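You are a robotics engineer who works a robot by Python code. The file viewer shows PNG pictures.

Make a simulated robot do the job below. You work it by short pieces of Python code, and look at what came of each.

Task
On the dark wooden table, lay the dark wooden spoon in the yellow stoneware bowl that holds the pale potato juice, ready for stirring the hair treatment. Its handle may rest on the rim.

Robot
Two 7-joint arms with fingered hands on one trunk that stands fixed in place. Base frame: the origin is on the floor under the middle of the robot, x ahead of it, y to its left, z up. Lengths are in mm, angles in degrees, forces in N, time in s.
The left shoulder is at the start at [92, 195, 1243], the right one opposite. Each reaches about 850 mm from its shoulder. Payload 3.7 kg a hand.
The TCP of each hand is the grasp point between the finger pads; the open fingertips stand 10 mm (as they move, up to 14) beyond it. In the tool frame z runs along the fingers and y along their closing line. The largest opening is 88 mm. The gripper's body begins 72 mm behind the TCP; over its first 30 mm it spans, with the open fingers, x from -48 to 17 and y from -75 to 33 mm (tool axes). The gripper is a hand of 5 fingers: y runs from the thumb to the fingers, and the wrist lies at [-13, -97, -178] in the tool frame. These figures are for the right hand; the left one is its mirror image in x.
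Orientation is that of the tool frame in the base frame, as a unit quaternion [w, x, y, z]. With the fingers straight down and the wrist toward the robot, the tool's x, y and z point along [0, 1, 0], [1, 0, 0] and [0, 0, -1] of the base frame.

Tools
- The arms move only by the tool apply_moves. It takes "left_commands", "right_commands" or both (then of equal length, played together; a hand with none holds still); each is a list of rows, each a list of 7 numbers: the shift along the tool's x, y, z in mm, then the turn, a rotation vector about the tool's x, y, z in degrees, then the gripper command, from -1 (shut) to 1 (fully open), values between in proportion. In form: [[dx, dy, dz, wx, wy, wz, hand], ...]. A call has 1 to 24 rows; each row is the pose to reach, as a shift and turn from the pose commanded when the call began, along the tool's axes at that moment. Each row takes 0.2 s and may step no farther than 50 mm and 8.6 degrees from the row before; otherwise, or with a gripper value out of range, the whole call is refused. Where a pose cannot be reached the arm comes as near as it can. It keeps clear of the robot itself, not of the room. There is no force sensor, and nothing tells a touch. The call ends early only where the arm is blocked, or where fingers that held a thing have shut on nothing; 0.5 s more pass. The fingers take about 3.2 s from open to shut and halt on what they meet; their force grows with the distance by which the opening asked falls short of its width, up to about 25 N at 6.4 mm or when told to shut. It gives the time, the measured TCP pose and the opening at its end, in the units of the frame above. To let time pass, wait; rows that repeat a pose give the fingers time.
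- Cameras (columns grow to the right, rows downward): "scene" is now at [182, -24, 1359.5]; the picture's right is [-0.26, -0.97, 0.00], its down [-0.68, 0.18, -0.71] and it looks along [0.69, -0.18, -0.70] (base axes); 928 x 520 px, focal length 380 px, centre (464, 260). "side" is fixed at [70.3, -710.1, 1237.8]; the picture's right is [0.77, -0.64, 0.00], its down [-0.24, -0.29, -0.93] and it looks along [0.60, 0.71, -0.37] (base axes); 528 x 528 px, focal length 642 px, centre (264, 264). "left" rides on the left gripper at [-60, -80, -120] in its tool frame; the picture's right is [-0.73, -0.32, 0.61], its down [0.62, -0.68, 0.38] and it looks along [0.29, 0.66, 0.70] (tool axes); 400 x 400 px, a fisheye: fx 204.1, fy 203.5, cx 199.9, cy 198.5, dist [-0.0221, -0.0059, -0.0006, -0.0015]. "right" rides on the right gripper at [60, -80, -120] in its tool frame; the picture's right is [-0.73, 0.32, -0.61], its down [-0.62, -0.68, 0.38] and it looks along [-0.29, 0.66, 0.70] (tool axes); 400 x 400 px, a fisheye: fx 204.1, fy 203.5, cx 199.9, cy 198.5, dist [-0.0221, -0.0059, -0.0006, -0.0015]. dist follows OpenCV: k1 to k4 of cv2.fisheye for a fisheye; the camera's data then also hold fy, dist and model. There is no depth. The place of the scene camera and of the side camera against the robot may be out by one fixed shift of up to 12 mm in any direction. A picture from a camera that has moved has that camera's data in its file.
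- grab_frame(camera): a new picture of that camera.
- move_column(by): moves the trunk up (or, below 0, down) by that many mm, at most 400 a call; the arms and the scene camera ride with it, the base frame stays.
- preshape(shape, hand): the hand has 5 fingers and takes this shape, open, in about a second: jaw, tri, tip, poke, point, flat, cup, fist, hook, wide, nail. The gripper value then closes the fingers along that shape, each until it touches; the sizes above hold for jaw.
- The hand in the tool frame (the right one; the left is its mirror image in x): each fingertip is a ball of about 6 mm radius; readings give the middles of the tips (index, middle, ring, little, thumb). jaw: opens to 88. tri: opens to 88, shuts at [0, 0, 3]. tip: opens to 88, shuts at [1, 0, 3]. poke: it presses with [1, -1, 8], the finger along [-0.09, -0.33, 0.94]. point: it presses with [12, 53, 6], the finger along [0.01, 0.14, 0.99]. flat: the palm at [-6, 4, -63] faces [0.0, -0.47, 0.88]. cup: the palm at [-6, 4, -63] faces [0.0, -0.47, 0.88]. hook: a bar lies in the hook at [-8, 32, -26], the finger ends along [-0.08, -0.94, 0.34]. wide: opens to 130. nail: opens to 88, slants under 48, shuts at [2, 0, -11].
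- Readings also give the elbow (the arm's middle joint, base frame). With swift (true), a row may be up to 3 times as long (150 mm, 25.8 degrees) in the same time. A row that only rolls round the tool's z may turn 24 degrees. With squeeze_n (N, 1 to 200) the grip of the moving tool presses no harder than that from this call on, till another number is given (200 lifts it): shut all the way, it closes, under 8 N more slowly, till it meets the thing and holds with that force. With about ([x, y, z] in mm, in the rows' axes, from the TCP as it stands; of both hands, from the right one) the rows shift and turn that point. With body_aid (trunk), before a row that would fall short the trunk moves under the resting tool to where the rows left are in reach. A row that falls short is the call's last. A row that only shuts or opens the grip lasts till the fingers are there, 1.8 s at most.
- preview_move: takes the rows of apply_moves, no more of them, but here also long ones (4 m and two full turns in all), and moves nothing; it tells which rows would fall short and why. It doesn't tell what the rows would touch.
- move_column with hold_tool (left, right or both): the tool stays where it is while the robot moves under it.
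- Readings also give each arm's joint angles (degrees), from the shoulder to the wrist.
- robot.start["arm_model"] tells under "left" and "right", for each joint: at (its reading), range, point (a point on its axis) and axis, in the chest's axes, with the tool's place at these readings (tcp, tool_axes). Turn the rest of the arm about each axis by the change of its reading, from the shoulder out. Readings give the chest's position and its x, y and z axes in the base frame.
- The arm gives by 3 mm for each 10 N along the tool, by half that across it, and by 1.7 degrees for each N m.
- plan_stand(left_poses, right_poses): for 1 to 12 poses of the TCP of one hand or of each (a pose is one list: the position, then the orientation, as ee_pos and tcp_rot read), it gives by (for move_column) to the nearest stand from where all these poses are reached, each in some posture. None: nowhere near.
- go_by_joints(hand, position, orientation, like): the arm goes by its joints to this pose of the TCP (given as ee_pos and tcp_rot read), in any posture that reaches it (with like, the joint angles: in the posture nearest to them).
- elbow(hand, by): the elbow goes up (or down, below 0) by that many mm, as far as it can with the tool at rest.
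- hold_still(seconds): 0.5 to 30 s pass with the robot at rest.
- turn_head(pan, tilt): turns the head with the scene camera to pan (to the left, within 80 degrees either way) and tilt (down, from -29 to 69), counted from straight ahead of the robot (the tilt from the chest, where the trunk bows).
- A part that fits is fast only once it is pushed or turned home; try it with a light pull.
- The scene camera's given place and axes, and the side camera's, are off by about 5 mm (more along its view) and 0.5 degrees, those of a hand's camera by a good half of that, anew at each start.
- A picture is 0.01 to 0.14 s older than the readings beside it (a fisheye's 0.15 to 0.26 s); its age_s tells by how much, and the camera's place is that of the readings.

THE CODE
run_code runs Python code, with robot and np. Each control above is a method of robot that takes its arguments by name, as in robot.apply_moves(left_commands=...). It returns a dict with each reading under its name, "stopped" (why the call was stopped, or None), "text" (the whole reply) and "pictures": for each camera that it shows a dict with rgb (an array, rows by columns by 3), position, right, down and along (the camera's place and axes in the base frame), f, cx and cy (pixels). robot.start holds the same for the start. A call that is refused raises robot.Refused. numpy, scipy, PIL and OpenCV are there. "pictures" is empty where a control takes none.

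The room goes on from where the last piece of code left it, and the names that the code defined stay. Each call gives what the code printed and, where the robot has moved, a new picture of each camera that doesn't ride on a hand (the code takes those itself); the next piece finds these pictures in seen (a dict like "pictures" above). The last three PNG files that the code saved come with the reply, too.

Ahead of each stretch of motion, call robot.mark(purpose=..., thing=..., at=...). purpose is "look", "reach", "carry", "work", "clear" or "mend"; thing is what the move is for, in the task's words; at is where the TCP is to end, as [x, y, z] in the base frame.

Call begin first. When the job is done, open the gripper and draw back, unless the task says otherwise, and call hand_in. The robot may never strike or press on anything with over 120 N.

Request:
begin()

```text
The code runs in /workdir/runs/start0.
t: 0.0
left_ee_pos: [490.4, 134.4, 1064.9]
left_tcp_rot: [0.0, 0.707, 0.707, 0.0]
left_width: 87.8
left_shape: jaw
left_fingertips: [[-4.9, 48.8, 1.9], [9.0, 50.8, 3.2], [23.3, 49.6, 0.1], [35.4, 47.9, -15.9], [-0.3, -50.1, 1.4]]
left_joint angles: [49.8, 33.4, -33.9, 134.1, 33.3, -114.0, 51.8]
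left_elbow: [301.4, 364.3, 1045.4]
right_ee_pos: [411.2, -292.8, 1131.3]
right_tcp_rot: [-0.001, 0.707, 0.707, 0.001]
right_width: 87.8
right_shape: jaw
right_fingertips: [[4.3, 49.4, 1.5], [-9.3, 49.7, 2.2], [-22.9, 49.9, -0.6], [-36.0, 47.6, -15.3], [0.1, -49.9, 1.0]]
right_joint angles: [29.6, 103.4, -10.9, 143.8, 75.7, -63.9, 57.8]
right_elbow: [92.6, -518.0, 1320.5]
trunk travel left (down, up): [-261.0, 154.0]
chest position: [71.9, -0.7, 1246.3]
chest axes: [[0.9901, -0.0002, -0.1406], [0.0002, 1.0, 0.0], [0.1406, 0.0, 0.9901]]
head pan, tilt: [-14.9, 44.4]
at 0 s; pictures: scene, side
```

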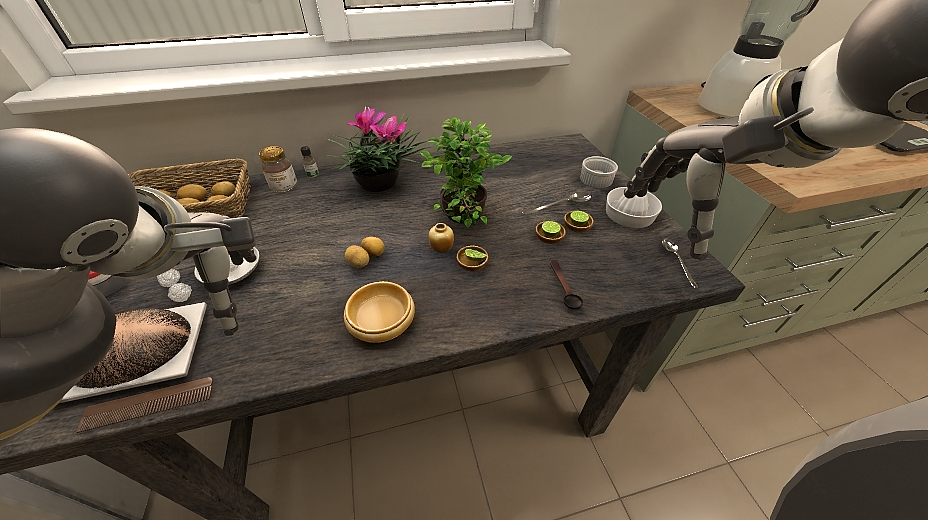

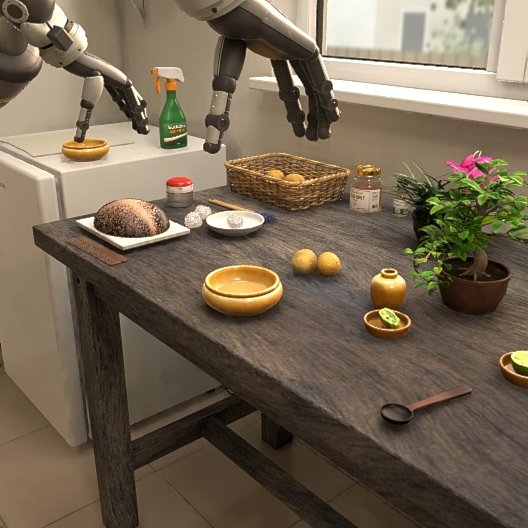

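```python
from PIL import Image
import cv2
P=robot.start['pictures']
for k,v in P.items(): print(k,{a:b for a,b in v.items() if a!='rgb'})
print(robot.start['arm_model'])
def crop(p,box,s,name):
    im=Image.fromarray(p['rgb']).crop(box); im=im.resize((im.width*s,im.height*s),Image.BICUBIC); im.save(name)
crop(P['scene'],(530,245,610,325),10,'a.png')
crop(P['side'],(365,365,485,445),8,'b.png')
crop(P['scene'],(330,265,430,355),9,'c.png')
```

```text
scene {'position': array([ 182. ,  -24. , 1359.5]), 'right': array([-0.2574, -0.9663,  0.    ]), 'down': array([-0.6756,  0.18  , -0.715 ]), 'along': array([ 0.6909, -0.184 , -0.6991]), 'f': 380.5, 'cx': 464.0, 'cy': 260.0, 'age_s': 0.04}
right {'position': array([ 331.9, -232.7, 1250.7]), 'right': array([ 0.3224, -0.727 ,  0.6063]), 'down': array([-0.6817, -0.6226, -0.3841]), 'along': array([ 0.6567, -0.2895, -0.6964]), 'f': 204.1, 'cx': 199.9, 'cy': 198.5, 'fy': 203.5, 'dist': array([-0.0221, -0.0059, -0.0006, -0.0015]), 'model': 'fisheye', 'age_s': 0.206}
left {'position': array([ 409.6,   73.7, 1186.3]), 'right': array([-0.3239, -0.7263, -0.6064]), 'down': array([-0.6811,  0.6239, -0.3833]), 'along': array([ 0.6567,  0.2889, -0.6967]), 'f': 204.1, 'cx': 199.9, 'cy': 198.5, 'fy': 203.5, 'dist': array([-0.0221, -0.0059, -0.0006, -0.0015]), 'model': 'fisheye', 'age_s': 0.207}
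side {'position': array([  70.3, -710.1, 1237.8]), 'right': array([ 0.7656, -0.6434,  0.    ]), 'down': array([-0.2412, -0.287 , -0.9271]), 'along': array([ 0.5964,  0.7097, -0.3749]), 'f': 641.9, 'cx': 264.0, 'cy': 264.0, 'age_s': 0.071}
{'left': {'at': [49.82, 33.44, -33.94, 134.06, 33.34, -114.04, 51.84], 'range': [[-66.0, 170.0], [-23.0, 147.0], [-147.0, 147.0], [2.0, 144.0], [-164.0, 164.0], [-115.0, 115.0], [-172.0, 172.0]], 'point': [[20.0, 125.0, 0.0], [20.0, 195.0, 0.0], [83.7, 250.0, -53.8], [255.3, 364.4, -166.1], [295.9, 296.0, -101.1], [318.9, 146.0, 42.5], [357.9, 146.0, 3.6]], 'axis': [[0.0, -1.0, 0.0], [0.6452, 0.0, 0.7641], [-0.6376, -0.551, 0.5384], [-0.011, -0.6923, -0.7215], [-0.1101, 0.718, -0.6872], [-0.5554, -0.6179, -0.5566], [-0.7079, 0.0001, 0.7063]], 'slides': [False, False, False, False, False, False, False], 'tcp': [439.8, 133.4, -120.0], 'tool_axes': [[0.0001, 1.0, -0.0001], [0.9901, 0.0, 0.1403], [0.1403, -0.0001, -0.9901]]}, 'right': {'at': [29.62, 103.36, -10.86, 143.81, 75.69, -63.89, 57.77], 'range': [[-66.0, 170.0], [-23.0, 147.0], [-147.0, 147.0], [2.0, 144.0], [-164.0, 164.0], [-115.0, 115.0], [-172.0, 172.0]], 'point': [[20.0, -125.0, 0.0], [20.0, -195.0, 0.0], [8.6, -292.1, 20.1], [10.3, -520.1, 76.6], [95.0, -463.7, 91.1], [230.8, -305.1, 97.4], [269.7, -305.0, 58.6]], 'axis': [[0.0, -1.0, 0.0], [-0.8693, 0.0, -0.4943], [-0.1142, -0.9729, 0.2009], [-0.3085, 0.2269, 0.9238], [0.6498, 0.7595, 0.0304], [0.597, -0.5346, 0.5982], [0.7085, 0.0016, -0.7057]], 'slides': [False, False, False, False, False, False, False], 'tcp': [351.8, -292.1, -64.9], 'tool_axes': [[0.0, 1.0, 0.0022], [0.99, -0.0003, 0.1412], [0.1412, 0.0022, -0.99]]}}
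at 0 s; pictures: a.png, b.png, c.png
```

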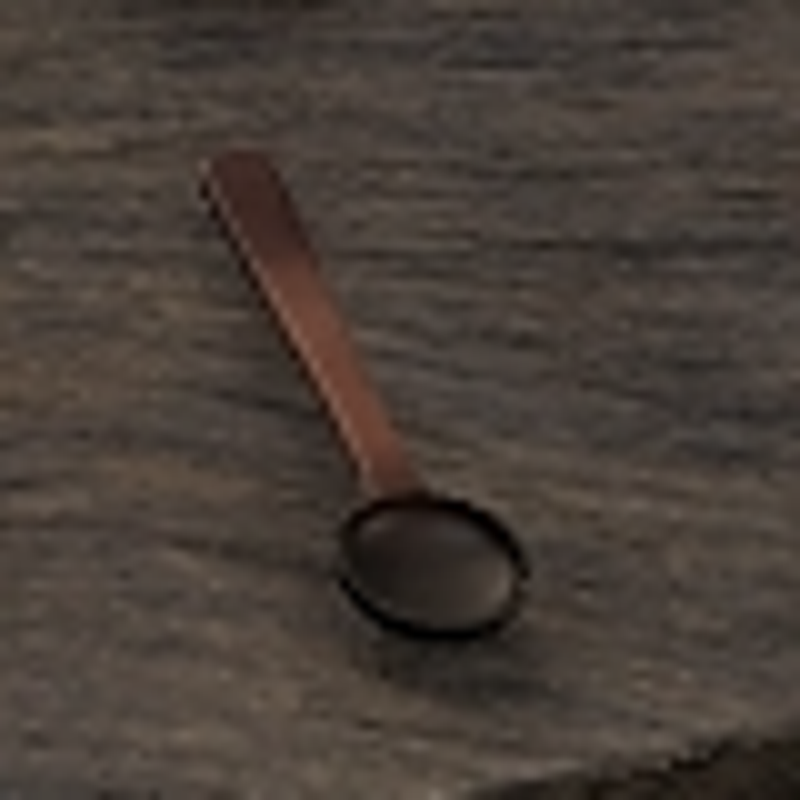

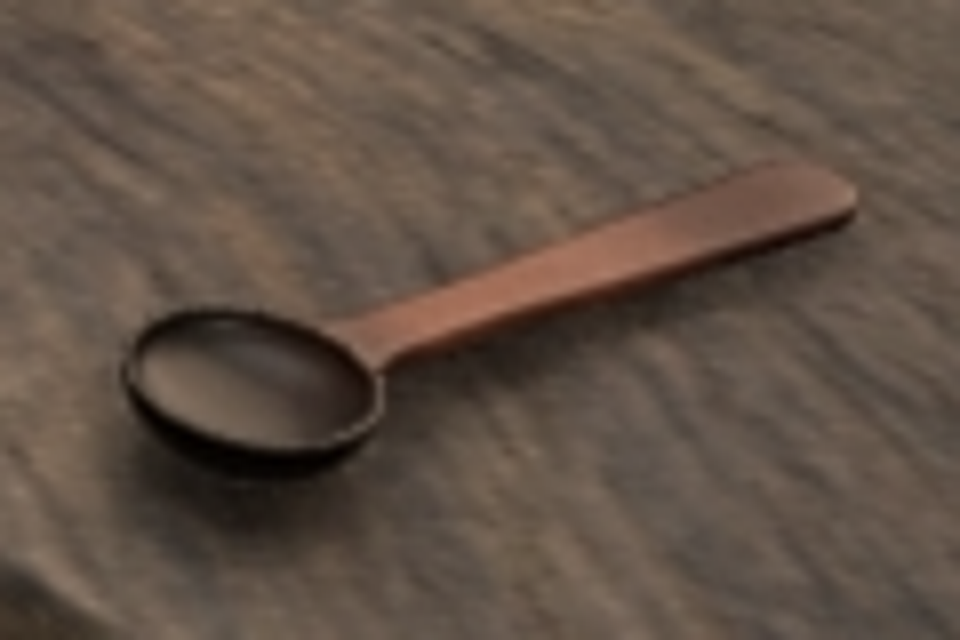

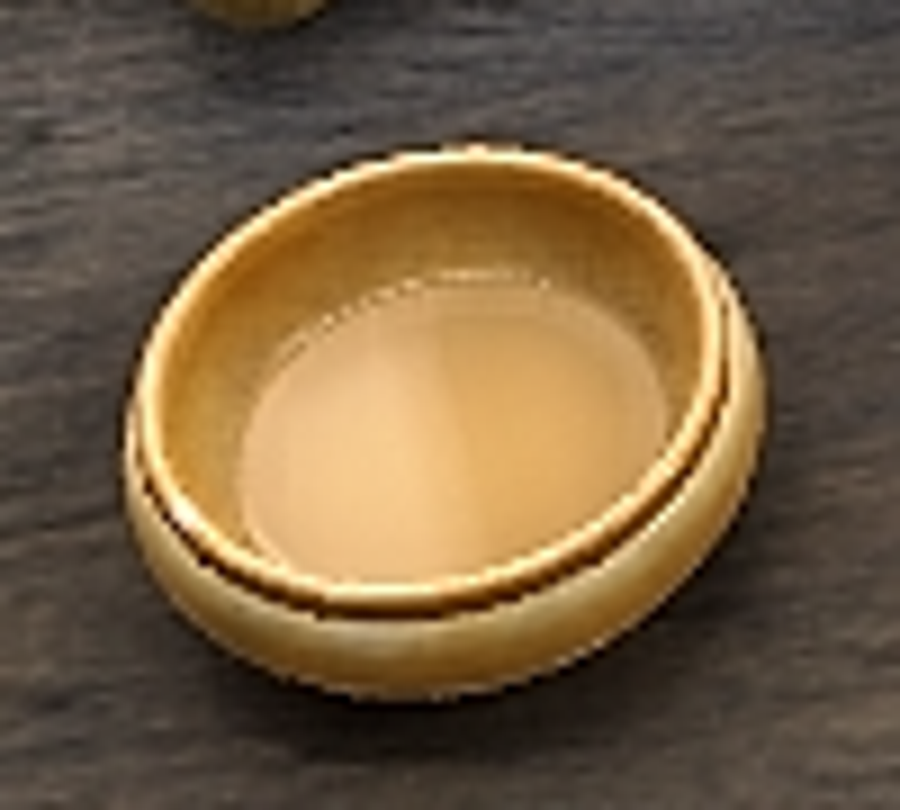

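```python
from scipy.spatial.transform import Rotation as Rot
from scipy.optimize import least_squares
def ray(p,u,v):
    if p.get('model')=='fisheye':
        K=np.array([[p['f'],0,p['cx']],[0,p['fy'],p['cy']],[0,0,1.]])
        x,y=cv2.fisheye.undistortPoints(np.array([[[u,v]]],float),K,np.array(p['dist'],float))[0,0]
    else:
        x=(u-p['cx'])/p['f']; y=(v-p['cy'])/p['f']
    d=p['along']+x*p['right']+y*p['down']; return np.array(p['position'],float),d/np.linalg.norm(d)
def proj(p,X):
    X=np.atleast_2d(np.array(X,float)); d=X-p['position']
    c=np.stack([d@p['right'],d@p['down'],d@p['along']],1)
    if p.get('model')=='fisheye':
        r=np.hypot(c[:,0],c[:,1]); th=np.arctan2(r,c[:,2]); k=p['dist']
        td=th*(1+k[0]*th**2+k[1]*th**4+k[2]*th**6+k[3]*th**8)
        return np.stack([p['cx']+p['f']*td*c[:,0]/r,p['cy']+p['fy']*td*c[:,1]/r],1)
    return np.stack([p['cx']+p['f']*c[:,0]/c[:,2],p['cy']+p['f']*c[:,1]/c[:,2]],1)
def tri(*rs):
    A=np.zeros((3,3));b=np.zeros(3)
    for o,d in rs:
        M=np.eye(3)-np.outer(d,d);A+=M;b+=M@o
    X=np.linalg.solve(A,b)
    return X.round(1),[round(float(np.linalg.norm(np.cross(X-o,d))),1) for o,d in rs]
def onz(p,u,v,z):
    o,d=ray(p,u,v); return (o+d*(z-o[2])/d[2]).round(1)
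S,D=P['scene'],P['side']
print('spoon bowl',tri(ray(S,530+43.2,245+56.6),ray(D,365+253/8,365+380/8)))
print('handle end',tri(ray(S,530+23.5,245+15.2),ray(D,365+830/8,365+175/8)))
print('neck',tri(ray(S,530+39,245+49),ray(D,365+365/8,365+342/8)))
print('bowl rim',tri(ray(S,330+437/9,265+376/9),ray(D,242.5,281)))
print('vase top',tri(ray(S,441,226),ray(D,389,272)))
print('potato',tri(ray(S,357,256.5),ray(D,305,262)),tri(ray(S,373,246),ray(D,329,264)))
crop(P['side'],(192,245,292,330),9,'a.png')
crop(P['right'],(0,0,400,400),2,'b.png')
crop(P['left'],(0,0,400,400),2,'c.png')
```

```text
spoon bowl (array([ 572.4, -339.8,  808.6]), [4.6, 4.6])
handle end (array([ 691.5, -355.8,  800.4]), [4.6, 4.6])
neck (array([ 593.9, -342.4,  806.2]), [5.2, 5.2])
bowl rim (array([629.2,  11.7, 837.3]), [4.3, 4.3])
vase top (array([ 797.5, -138.3,  854.8]), [4.1, 4.1])
potato (array([792.3,  42.7, 816.7]), [4.9, 4.9]) (array([816. ,   7.6, 817.4]), [5.2, 5.2])
at 0 s; pictures: a.png, b.png, c.png
```

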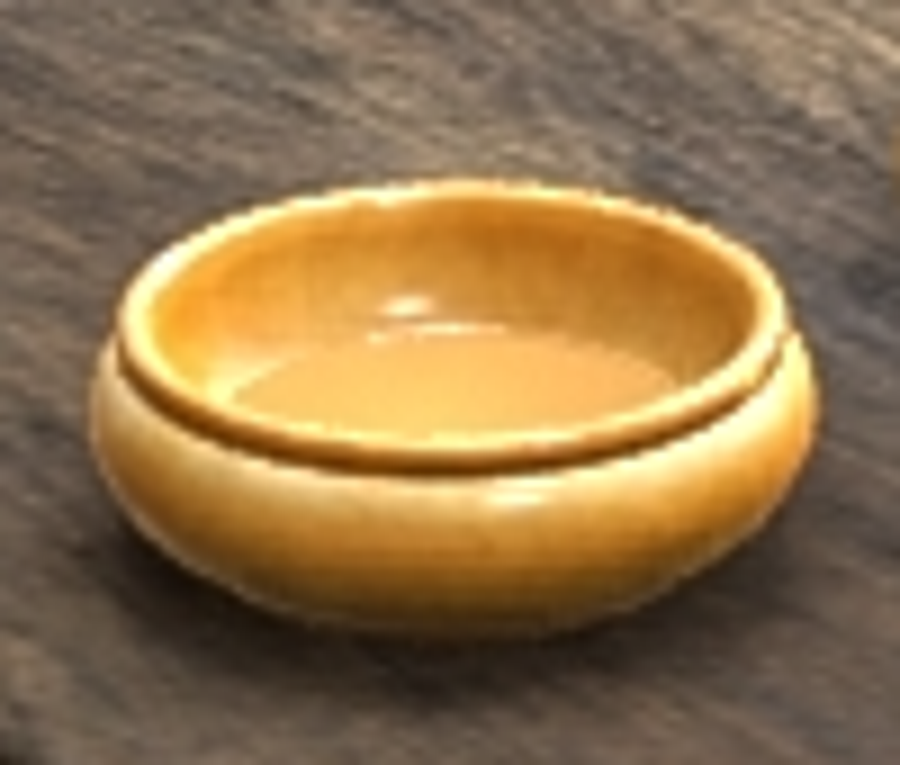

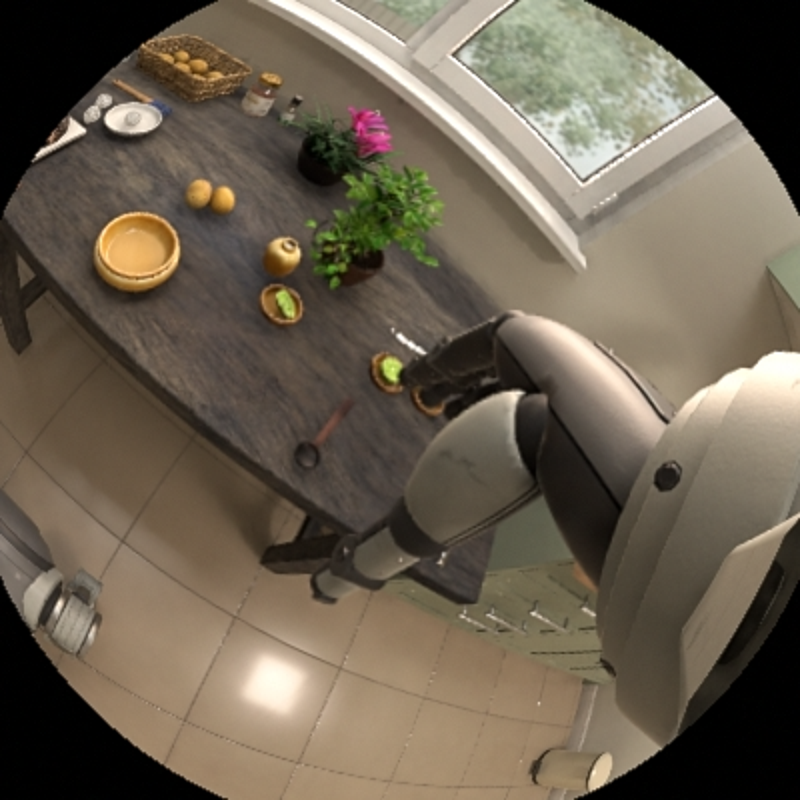

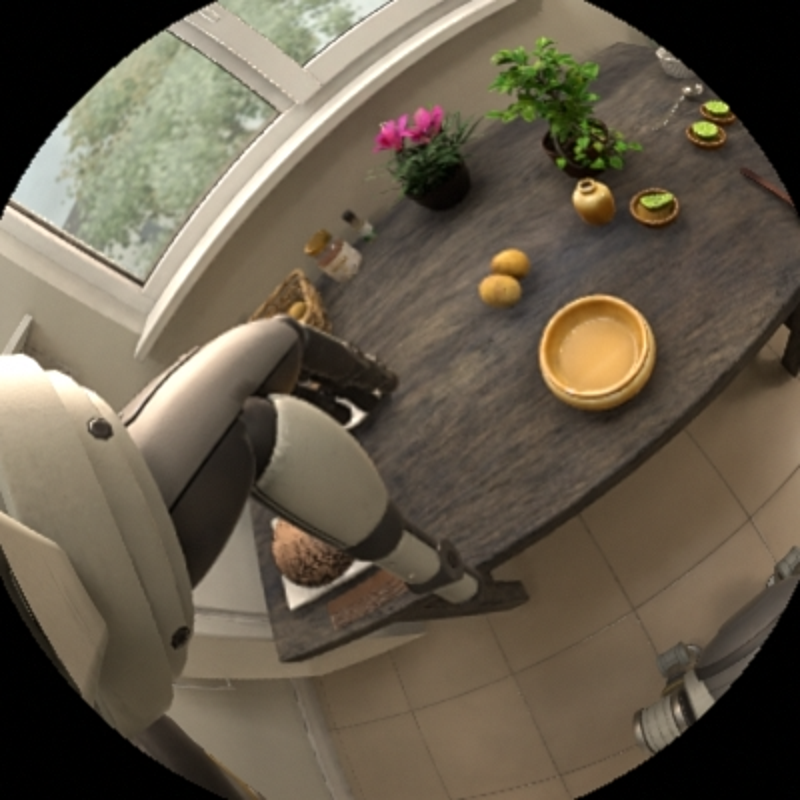

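```python
def avg(cam,n=4):
    fs=[robot.grab_frame(camera=cam) for _ in range(n)]
    p=dict(fs[-1]['pictures'][cam]); p['rgb']=np.mean([f['pictures'][cam]['rgb'] for f in fs],0).round().astype(np.uint8); return p
R0=P['right'];L0=P['left']
crop(R0,(35,80,215,250),6,'a.png')
crop(L0,(230,40,400,215),6,'b.png')
crop(S,(330,195,610,350),4,'c.png')
print(robot.start.keys())
```

```text
dict_keys(['stopped', 'text', 't', 'left_ee_pos', 'left_tcp_rot', 'left_width', 'left_shape', 'left_fingertips', 'left_joint angles', 'left_elbow', 'right_ee_pos', 'right_tcp_rot', 'right_width', 'right_shape', 'right_fingertips', 'right_joint angles', 'right_elbow', 'trunk travel left (down, up)', 'chest position', 'chest axes', 'head pan, tilt', 'pictures', 'arm_model'])
at 0 s; pictures: a.png, b.png, c.png
```

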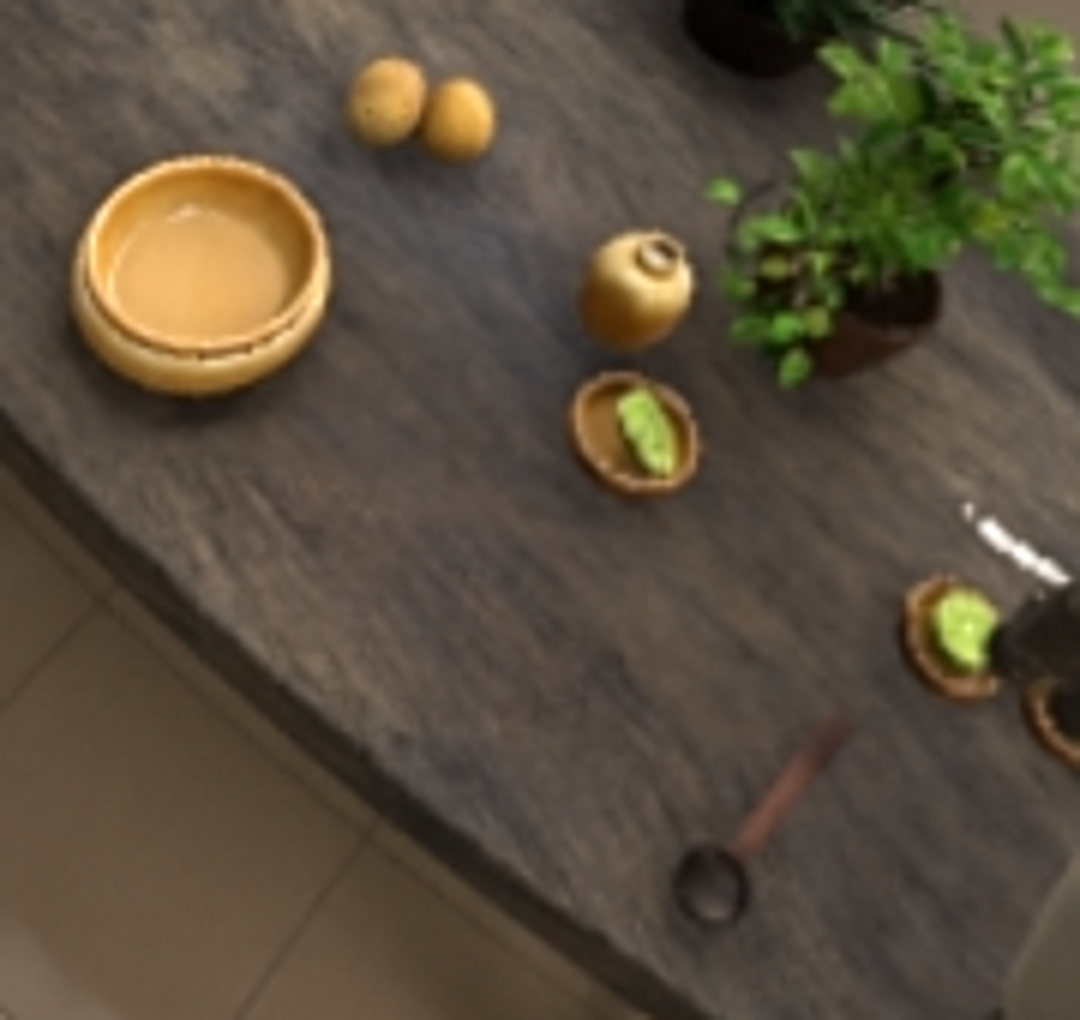

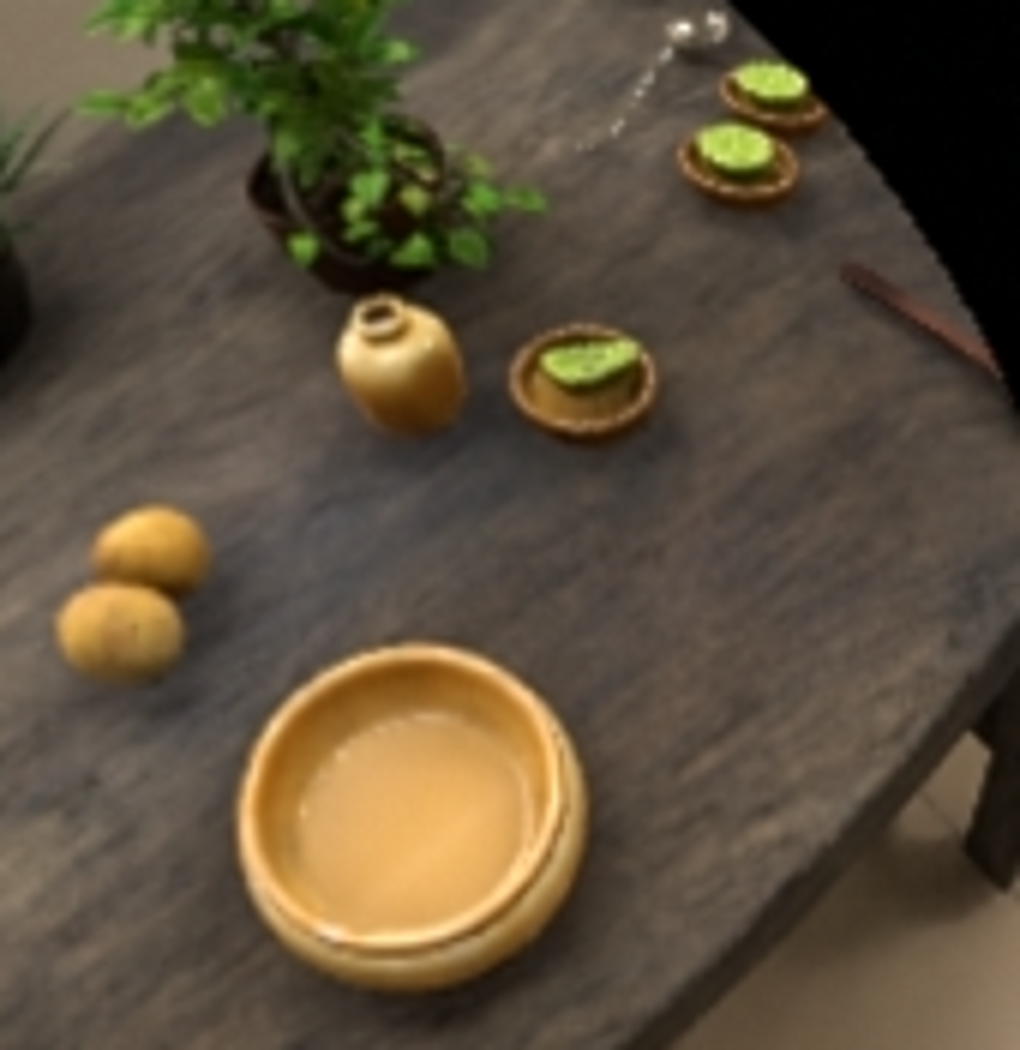

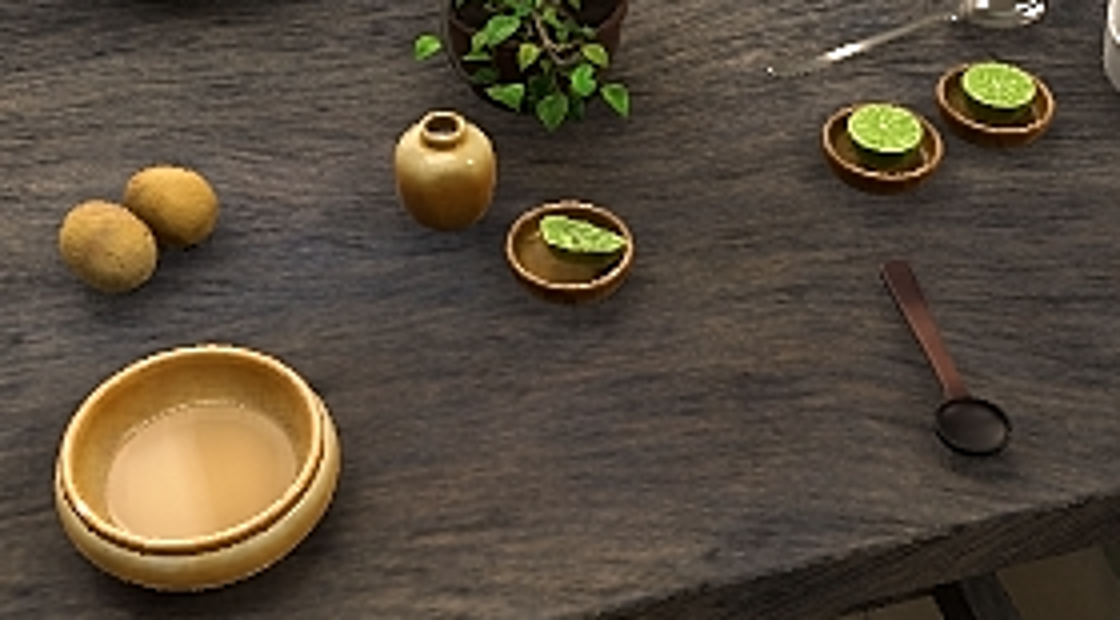

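```python
cS=lambda x,y:(330+x/4,195+y/4); cR=lambda x,y:(35+x/6,80+y/6); cL=lambda x,y:(230+x/6,40+y/6)
cams={'S':(S,'S'),'D':(D,'D'),'R0':(R0,'R'),'L0':(L0,'L')}
obs={
'sb':{'S':(573.2,301.6),'D':(365+253/8,365+380/8),'R0':cR(711,886)},
'he':{'S':(553.5,260.2),'D':(365+830/8,365+175/8),'R0':cR(843,718),'L0':cL(845,268)},
'neck':{'S':(569,294),'D':(365+360/8,365+342/8),'R0':cR(738,852)},
'vase':{'S':cS(442,125),'D':(389,272),'R0':cR(660,253),'L0':cL(379,316)},
'p1':{'S':cS(108,246),'D':(305,262),'R0':cR(386,102),'L0':cL(120,632)},
'p2':{'S':cS(171,206),'D':(329,264),'R0':cR(458,120),'L0':cL(151,552)},
'dish':{'S':cS(570,245),'D':(387,320.5),'R0':cR(635,431),'L0':cL(584,378)},
'lime':{'S':cS(885,128),'R0':cR(967,627),'L0':cL(736,146)},
'bowl':{'S':(330+437/9,265+373/9),'D':(192+452/9,245+311/9),'R0':cR(206,253),'L0':cL(405,795)},
}
def adj(p,q):
    p=dict(p);A=np.stack([p['right'],p['down'],p['along']],1)
    p['position']=p['position']+A@q[:3]; A=A@Rot.from_rotvec(np.radians(q[3:6])).as_matrix()
    p['right'],p['down'],p['along']=A.T; return p
G=['S','D','R','L']
def BA():
    names=list(obs)
    X0=np.array([tri(*[ray(cams[c][0],*uv) for c,uv in obs[n].items()])[0] for n in names])
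    sig={'S':[6,6,8,.4,.4,.4],'D':[6,6,8,.4,.4,.4],'R':[2,2,3,.25,.25,.25],'L':[2,2,3,.25,.25,.25]}
    def f(x):
        q=dict(zip(G,x[:24].reshape(4,6)));X=x[24:].reshape(-1,3)
        r=[q[g]/sig[g] for g in G]
        cc={c:adj(p,q[g]) for c,(p,g) in cams.items()}
        for n,Xi in zip(names,X):
            for c,uv in obs[n].items(): r.append((proj(cc[c],Xi)[0]-uv)/0.5)
        return np.concatenate(r)
    s=least_squares(f,np.r_[np.zeros(24),X0.ravel()])
    sd=np.sqrt(np.diag(np.linalg.inv(s.jac.T@s.jac)))
    q=dict(zip(G,s.x[:24].reshape(4,6)));X=dict(zip(names,s.x[24:].reshape(-1,3)))
    for g in G: print(g,q[g].round(2))
    for n,e in zip(names,sd[24:].reshape(-1,3)): print(n,X[n].round(1),e.round(1))
    print('rms px',np.sqrt(np.mean(s.fun[24:]**2))*.5)
    return q,X
q,X=BA()
def Rdown(yaw,pitch=0,roll=0):
    # yaw: heading of tool y; pitch about tool y; roll about tool x
    a=np.radians(yaw); y=np.array([np.cos(a),np.sin(a),0]);z=np.array([0,0,-1.]);x=np.cross(y,z)
    return Rot.from_matrix(np.stack([x,y,z],1))*Rot.from_euler('y',pitch,degrees=True)*Rot.from_euler('x',roll,degrees=True)
def quat(R): x,y,z,w=R.as_quat(); return [w,x,y,z]
def fromq(q): return Rot.from_quat([q[1],q[2],q[3],q[0]])
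for yaw in (82,60,40,20,0):
    print(yaw,robot.plan_stand(right_poses=[[640,-345,800]+quat(Rdown(82)),[640,-345,900]+quat(Rdown(82)),[630+60*np.sin(np.radians(yaw)),12-60*np.cos(np.radians(yaw)),840]+quat(Rdown(yaw,-20))])['text'])
```

```text
S [ 2.44  0.45  0.02  0.18 -0.07  0.05]
D [-6.85  3.09  2.96  0.04 -0.1   0.01]
R [ 0.14  0.66 -2.08 -0.16 -0.08 -0.11]
L [-0.49 -1.13  2.54 -0.06 -0.1  -0.16]
sb [ 566.1 -337.5  811.7] [3.1 2.9 4.5]
he [ 684.2 -352.9  803.9] [4.  3.1 4.7]
neck [ 587.1 -339.8  809.9] [3.3 3.  4.5]
vase [ 789.3 -136.7  857.7] [5.  2.3 4.5]
p1 [783.4  41.5 820.9] [5.6 2.6 5.4]
p2 [807.    7.  821.5] [5.7 2.5 5.3]
dish [ 726.7 -188.8  816.2] [4.4 2.4 4.7]
lime [ 760.5 -377.8  828.5] [6.1 4.1 5.9]
bowl [620.9  10.1 842.9] [3.8 2.2 4.8]
rms px 0.18512266585171838
82 by: -200.0
60 by: -200.0
40 by: -200.0
20 by: -200.0
0 by: -200.0
at 0 s; pictures: scene, side
```

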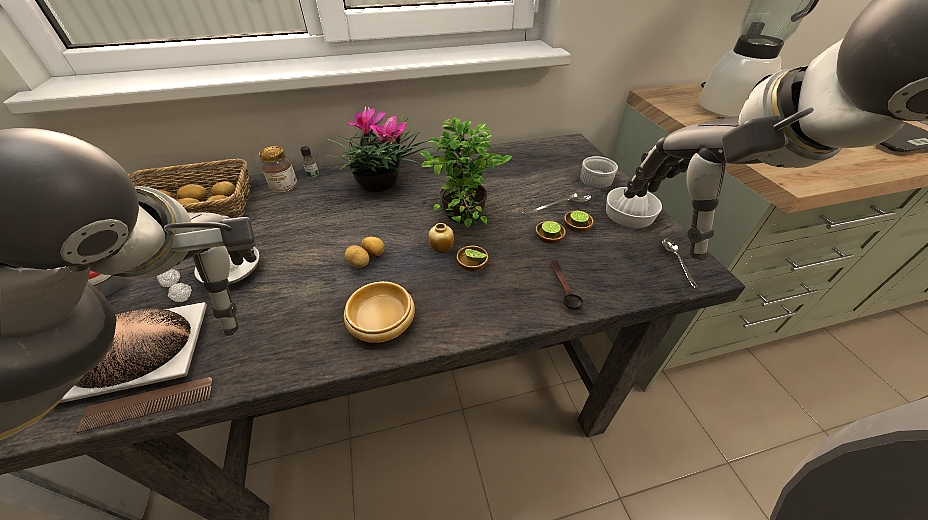

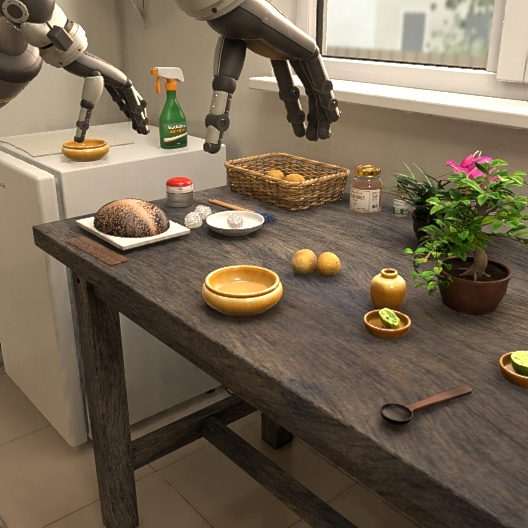

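```python
st=robot.start
cur_p=np.array(st['right_ee_pos']);cur_R=fromq(st['right_tcp_rot'])
def row(p,R,g,p0=None,R0_=None):
    p0=cur_p if p0 is None else p0; R0_=cur_R if R0_ is None else R0_
    return [float(v) for v in np.r_[R0_.inv().apply(np.array(p)-p0),(R0_.inv()*R).as_rotvec(degrees=True),g]]
for nm,ps in {'grasp':[[630,-346,808]+quat(Rdown(82))],'over':[[630,-346,900]+quat(Rdown(82))],
  'pl60':[[665,-15,855]+quat(Rdown(60,-20))],'pl30':[[646,-33,855]+quat(Rdown(30,-20))],'pl0':[[621,-40,855]+quat(Rdown(0,-20))]}.items():
    print(nm,robot.plan_stand(right_poses=ps)['text'])
print(Rdown(0,-20).as_matrix().round(2))
print(robot.preview_move(right_commands=[row([630,-346,900],Rdown(82),0),row([630,-346,808],Rdown(82),0),row([630,-346,900],Rdown(82),0),row([646,-33,900],Rdown(30,-20),0),row([646,-33,855],Rdown(30,-20),0)])['text'])
```

```text
grasp by: -200.0
over by: -200.0
pl60 by: -100.0
pl30 by: 0.0
pl0 by: -100.0
[[ 0.    1.    0.  ]
 [ 0.94  0.   -0.34]
 [-0.34  0.   -0.94]]
every row is in reach
right fingertips at the last pose, as now bent (base frame): [[687.0, -5.0, 852.0], [694.0, -16.0, 856.0], [700.0, -26.0, 863.0], [702.0, -33.0, 883.0], [603.0, -58.0, 854.0]]
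at 0 s; pictures: scene, side
```

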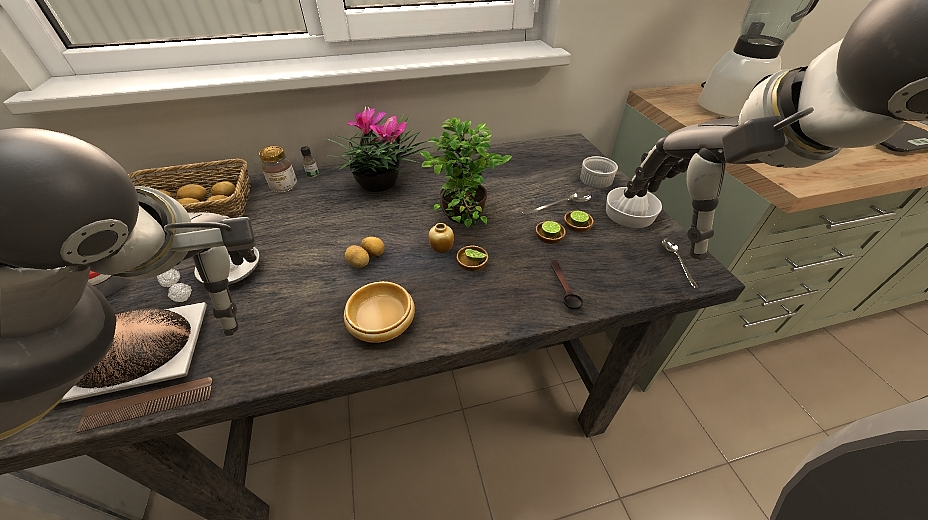

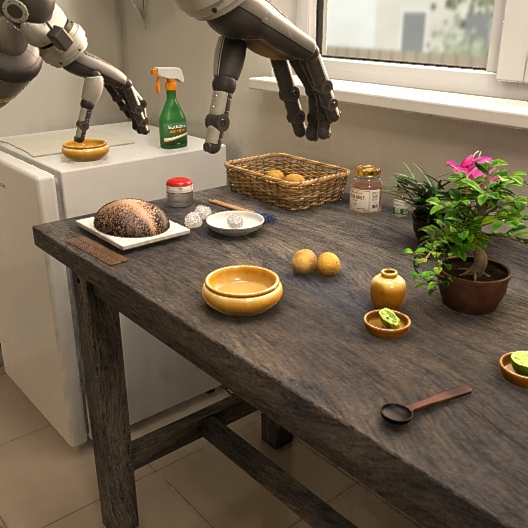

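```python
robot.mark(purpose='reach',thing='dark wooden spoon',at=[620,-344,812])
r=robot.move_column(by=-120); print(r['text'])
r=robot.preshape(shape='nail',hand='right'); print(r['text'])
```

```text
t: 2.0
left_ee_pos: [501.1, 132.7, 877.8]
left_tcp_rot: [-0.065, 0.704, 0.704, -0.067]
left_width: 87.8
left_shape: jaw
left_fingertips: [[-4.9, 48.8, 1.9], [9.0, 50.8, 3.2], [23.3, 49.6, 0.1], [35.4, 47.9, -15.9], [-0.3, -50.1, 1.4]]
left_joint angles: [61.8, 40.1, -39.6, 143.3, 39.3, -114.9, 63.1]
left_elbow: [355.7, 392.5, 906.9]
right_ee_pos: [451.0, -292.7, 905.7]
right_tcp_rot: [-0.123, 0.696, 0.697, -0.121]
right_width: 87.8
right_shape: jaw
right_fingertips: [[4.3, 49.4, 1.5], [-9.3, 49.7, 2.2], [-22.9, 49.9, -0.6], [-36.0, 47.6, -15.3], [0.1, -49.9, 1.0]]
right_joint angles: [31.5, 103.2, -12.0, 143.9, 76.1, -64.1, 57.4]
right_elbow: [214.9, -520.7, 1191.1]
trunk travel left (down, up): [-141.0, 274.0]
chest position: [171.0, -0.5, 1127.5]
chest axes: [[0.8807, 0.0001, -0.4737], [0.0, 1.0, 0.0002], [0.4737, -0.0002, 0.8807]]
head pan, tilt: [-14.9, 44.4]
the left hand was carried 11.0 mm aside
the right hand was carried 40.0 mm aside
t: 2.9
left_ee_pos: [502.7, 132.5, 876.7]
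left_tcp_rot: [-0.069, 0.704, 0.704, -0.069]
left_width: 87.8
left_shape: jaw
left_fingertips: [[-4.9, 48.8, 1.9], [9.0, 50.8, 3.2], [23.3, 49.6, 0.1], [35.4, 47.9, -15.9], [-0.3, -50.1, 1.4]]
left_joint angles: [61.9, 40.0, -39.7, 143.1, 39.3, -115.1, 63.1]
left_elbow: [355.0, 394.0, 907.2]
right_ee_pos: [451.2, -292.5, 904.8]
right_tcp_rot: [-0.124, 0.697, 0.696, -0.121]
right_width: 85.9
right_shape: nail
right_fingertips: [[0.8, 48.0, 1.7], [-7.4, -3.4, -35.3], [-20.7, -5.7, -43.1], [-31.1, -8.3, -47.2], [0.1, -49.9, 1.0]]
right_joint angles: [31.5, 103.1, -12.0, 143.8, 76.1, -64.1, 57.4]
right_elbow: [215.9, -521.4, 1187.9]
trunk travel left (down, up): [-141.0, 274.0]
chest position: [172.1, 1.3, 1125.5]
chest axes: [[0.8796, 0.0, -0.4756], [0.0, 1.0, 0.0], [0.4756, 0.0, 0.8796]]
head pan, tilt: [-14.9, 44.4]
at 3 s; pictures: scene, side
```

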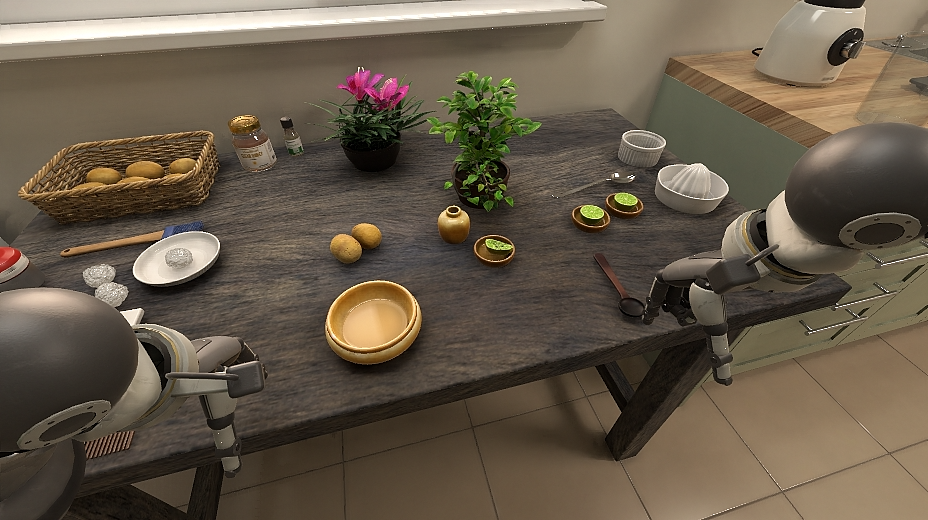

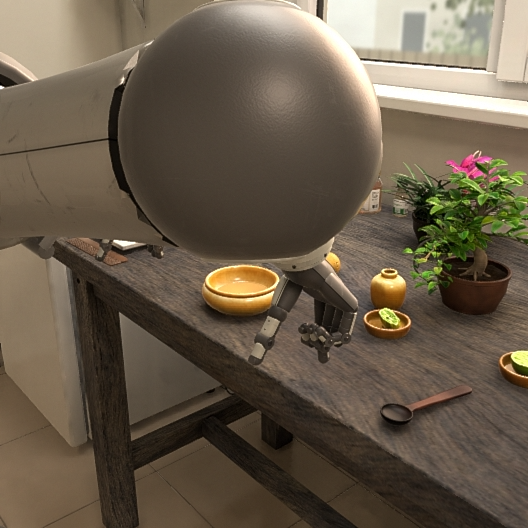

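```python
S1=seen['scene'];D1=seen['side']
R1=avg('right',3);L1=avg('left',3)
def upd(r):
    global cur_p,cur_R,last
    last=r;cur_p=np.array(r['right_ee_pos']);cur_R=fromq(r['right_tcp_rot'])
upd(r)
for nm,p,g in (('S1',S1,'S'),('R1',R1,'R'),('L1',L1,'L')):
    print(nm,p['position'],{n:proj(adj(p,q[g]),X[n])[0].round(1).tolist() for n in X})
crop(R1,(0,0,260,260),4,'a.png')
crop(L1,(200,0,400,200),5,'b.png')
crop(S1,(315,190,665,375),4,'c.png')
print(robot.preview_move(right_commands=[row([618,-344,860],Rdown(82.6),0),row([618,-344,800],Rdown(82.6),0),row([618,-344,900],Rdown(82.6),0),row([646,-10,900],Rdown(50,-20),0),row([646,-10,825],Rdown(50,-20),0)])['text'])
```

```text
S1 [ 305.7  -23.9 1229.1] {'sb': [632.6, 308.3], 'he': [598.5, 254.1], 'neck': [625.3, 297.6], 'vase': [453.4, 210.5], 'p1': [345.6, 249.0], 'p2': [366.4, 235.7], 'dish': [494.8, 249.1], 'lime': [592.8, 212.1], 'bowl': [372.5, 315.7]}
R1 [ 418.2 -233.8 1044.5] {'sb': [230.9, 184.4], 'he': [262.0, 143.1], 'neck': [237.3, 175.4], 'vase': [217.8, 27.5], 'p1': [146.0, 0.9], 'p2': [163.8, 4.6], 'dish': [211.6, 65.9], 'lime': [289.8, 125.5], 'bowl': [94.9, 19.8]}
L1 [ 446.8   74.  1009.7] {'sb': [395.9, 36.5], 'he': [352.9, 12.4], 'neck': [387.9, 31.3], 'vase': [248.1, 8.9], 'p1': [188.9, 74.0], 'p2': [197.2, 59.0], 'dish': [296.8, 20.5], 'lime': [327.9, -6.4], 'bowl': [253.3, 88.4]}
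every row is in reach
right fingertips at the last pose, as now bent (base frame): [[678.0, 26.0, 822.0], [640.0, -9.0, 859.0], [646.0, -18.0, 871.0], [651.0, -24.0, 878.0], [614.0, -48.0, 823.0]]
at 3 s; pictures: scene, side, a.png, b.png, c.png
```

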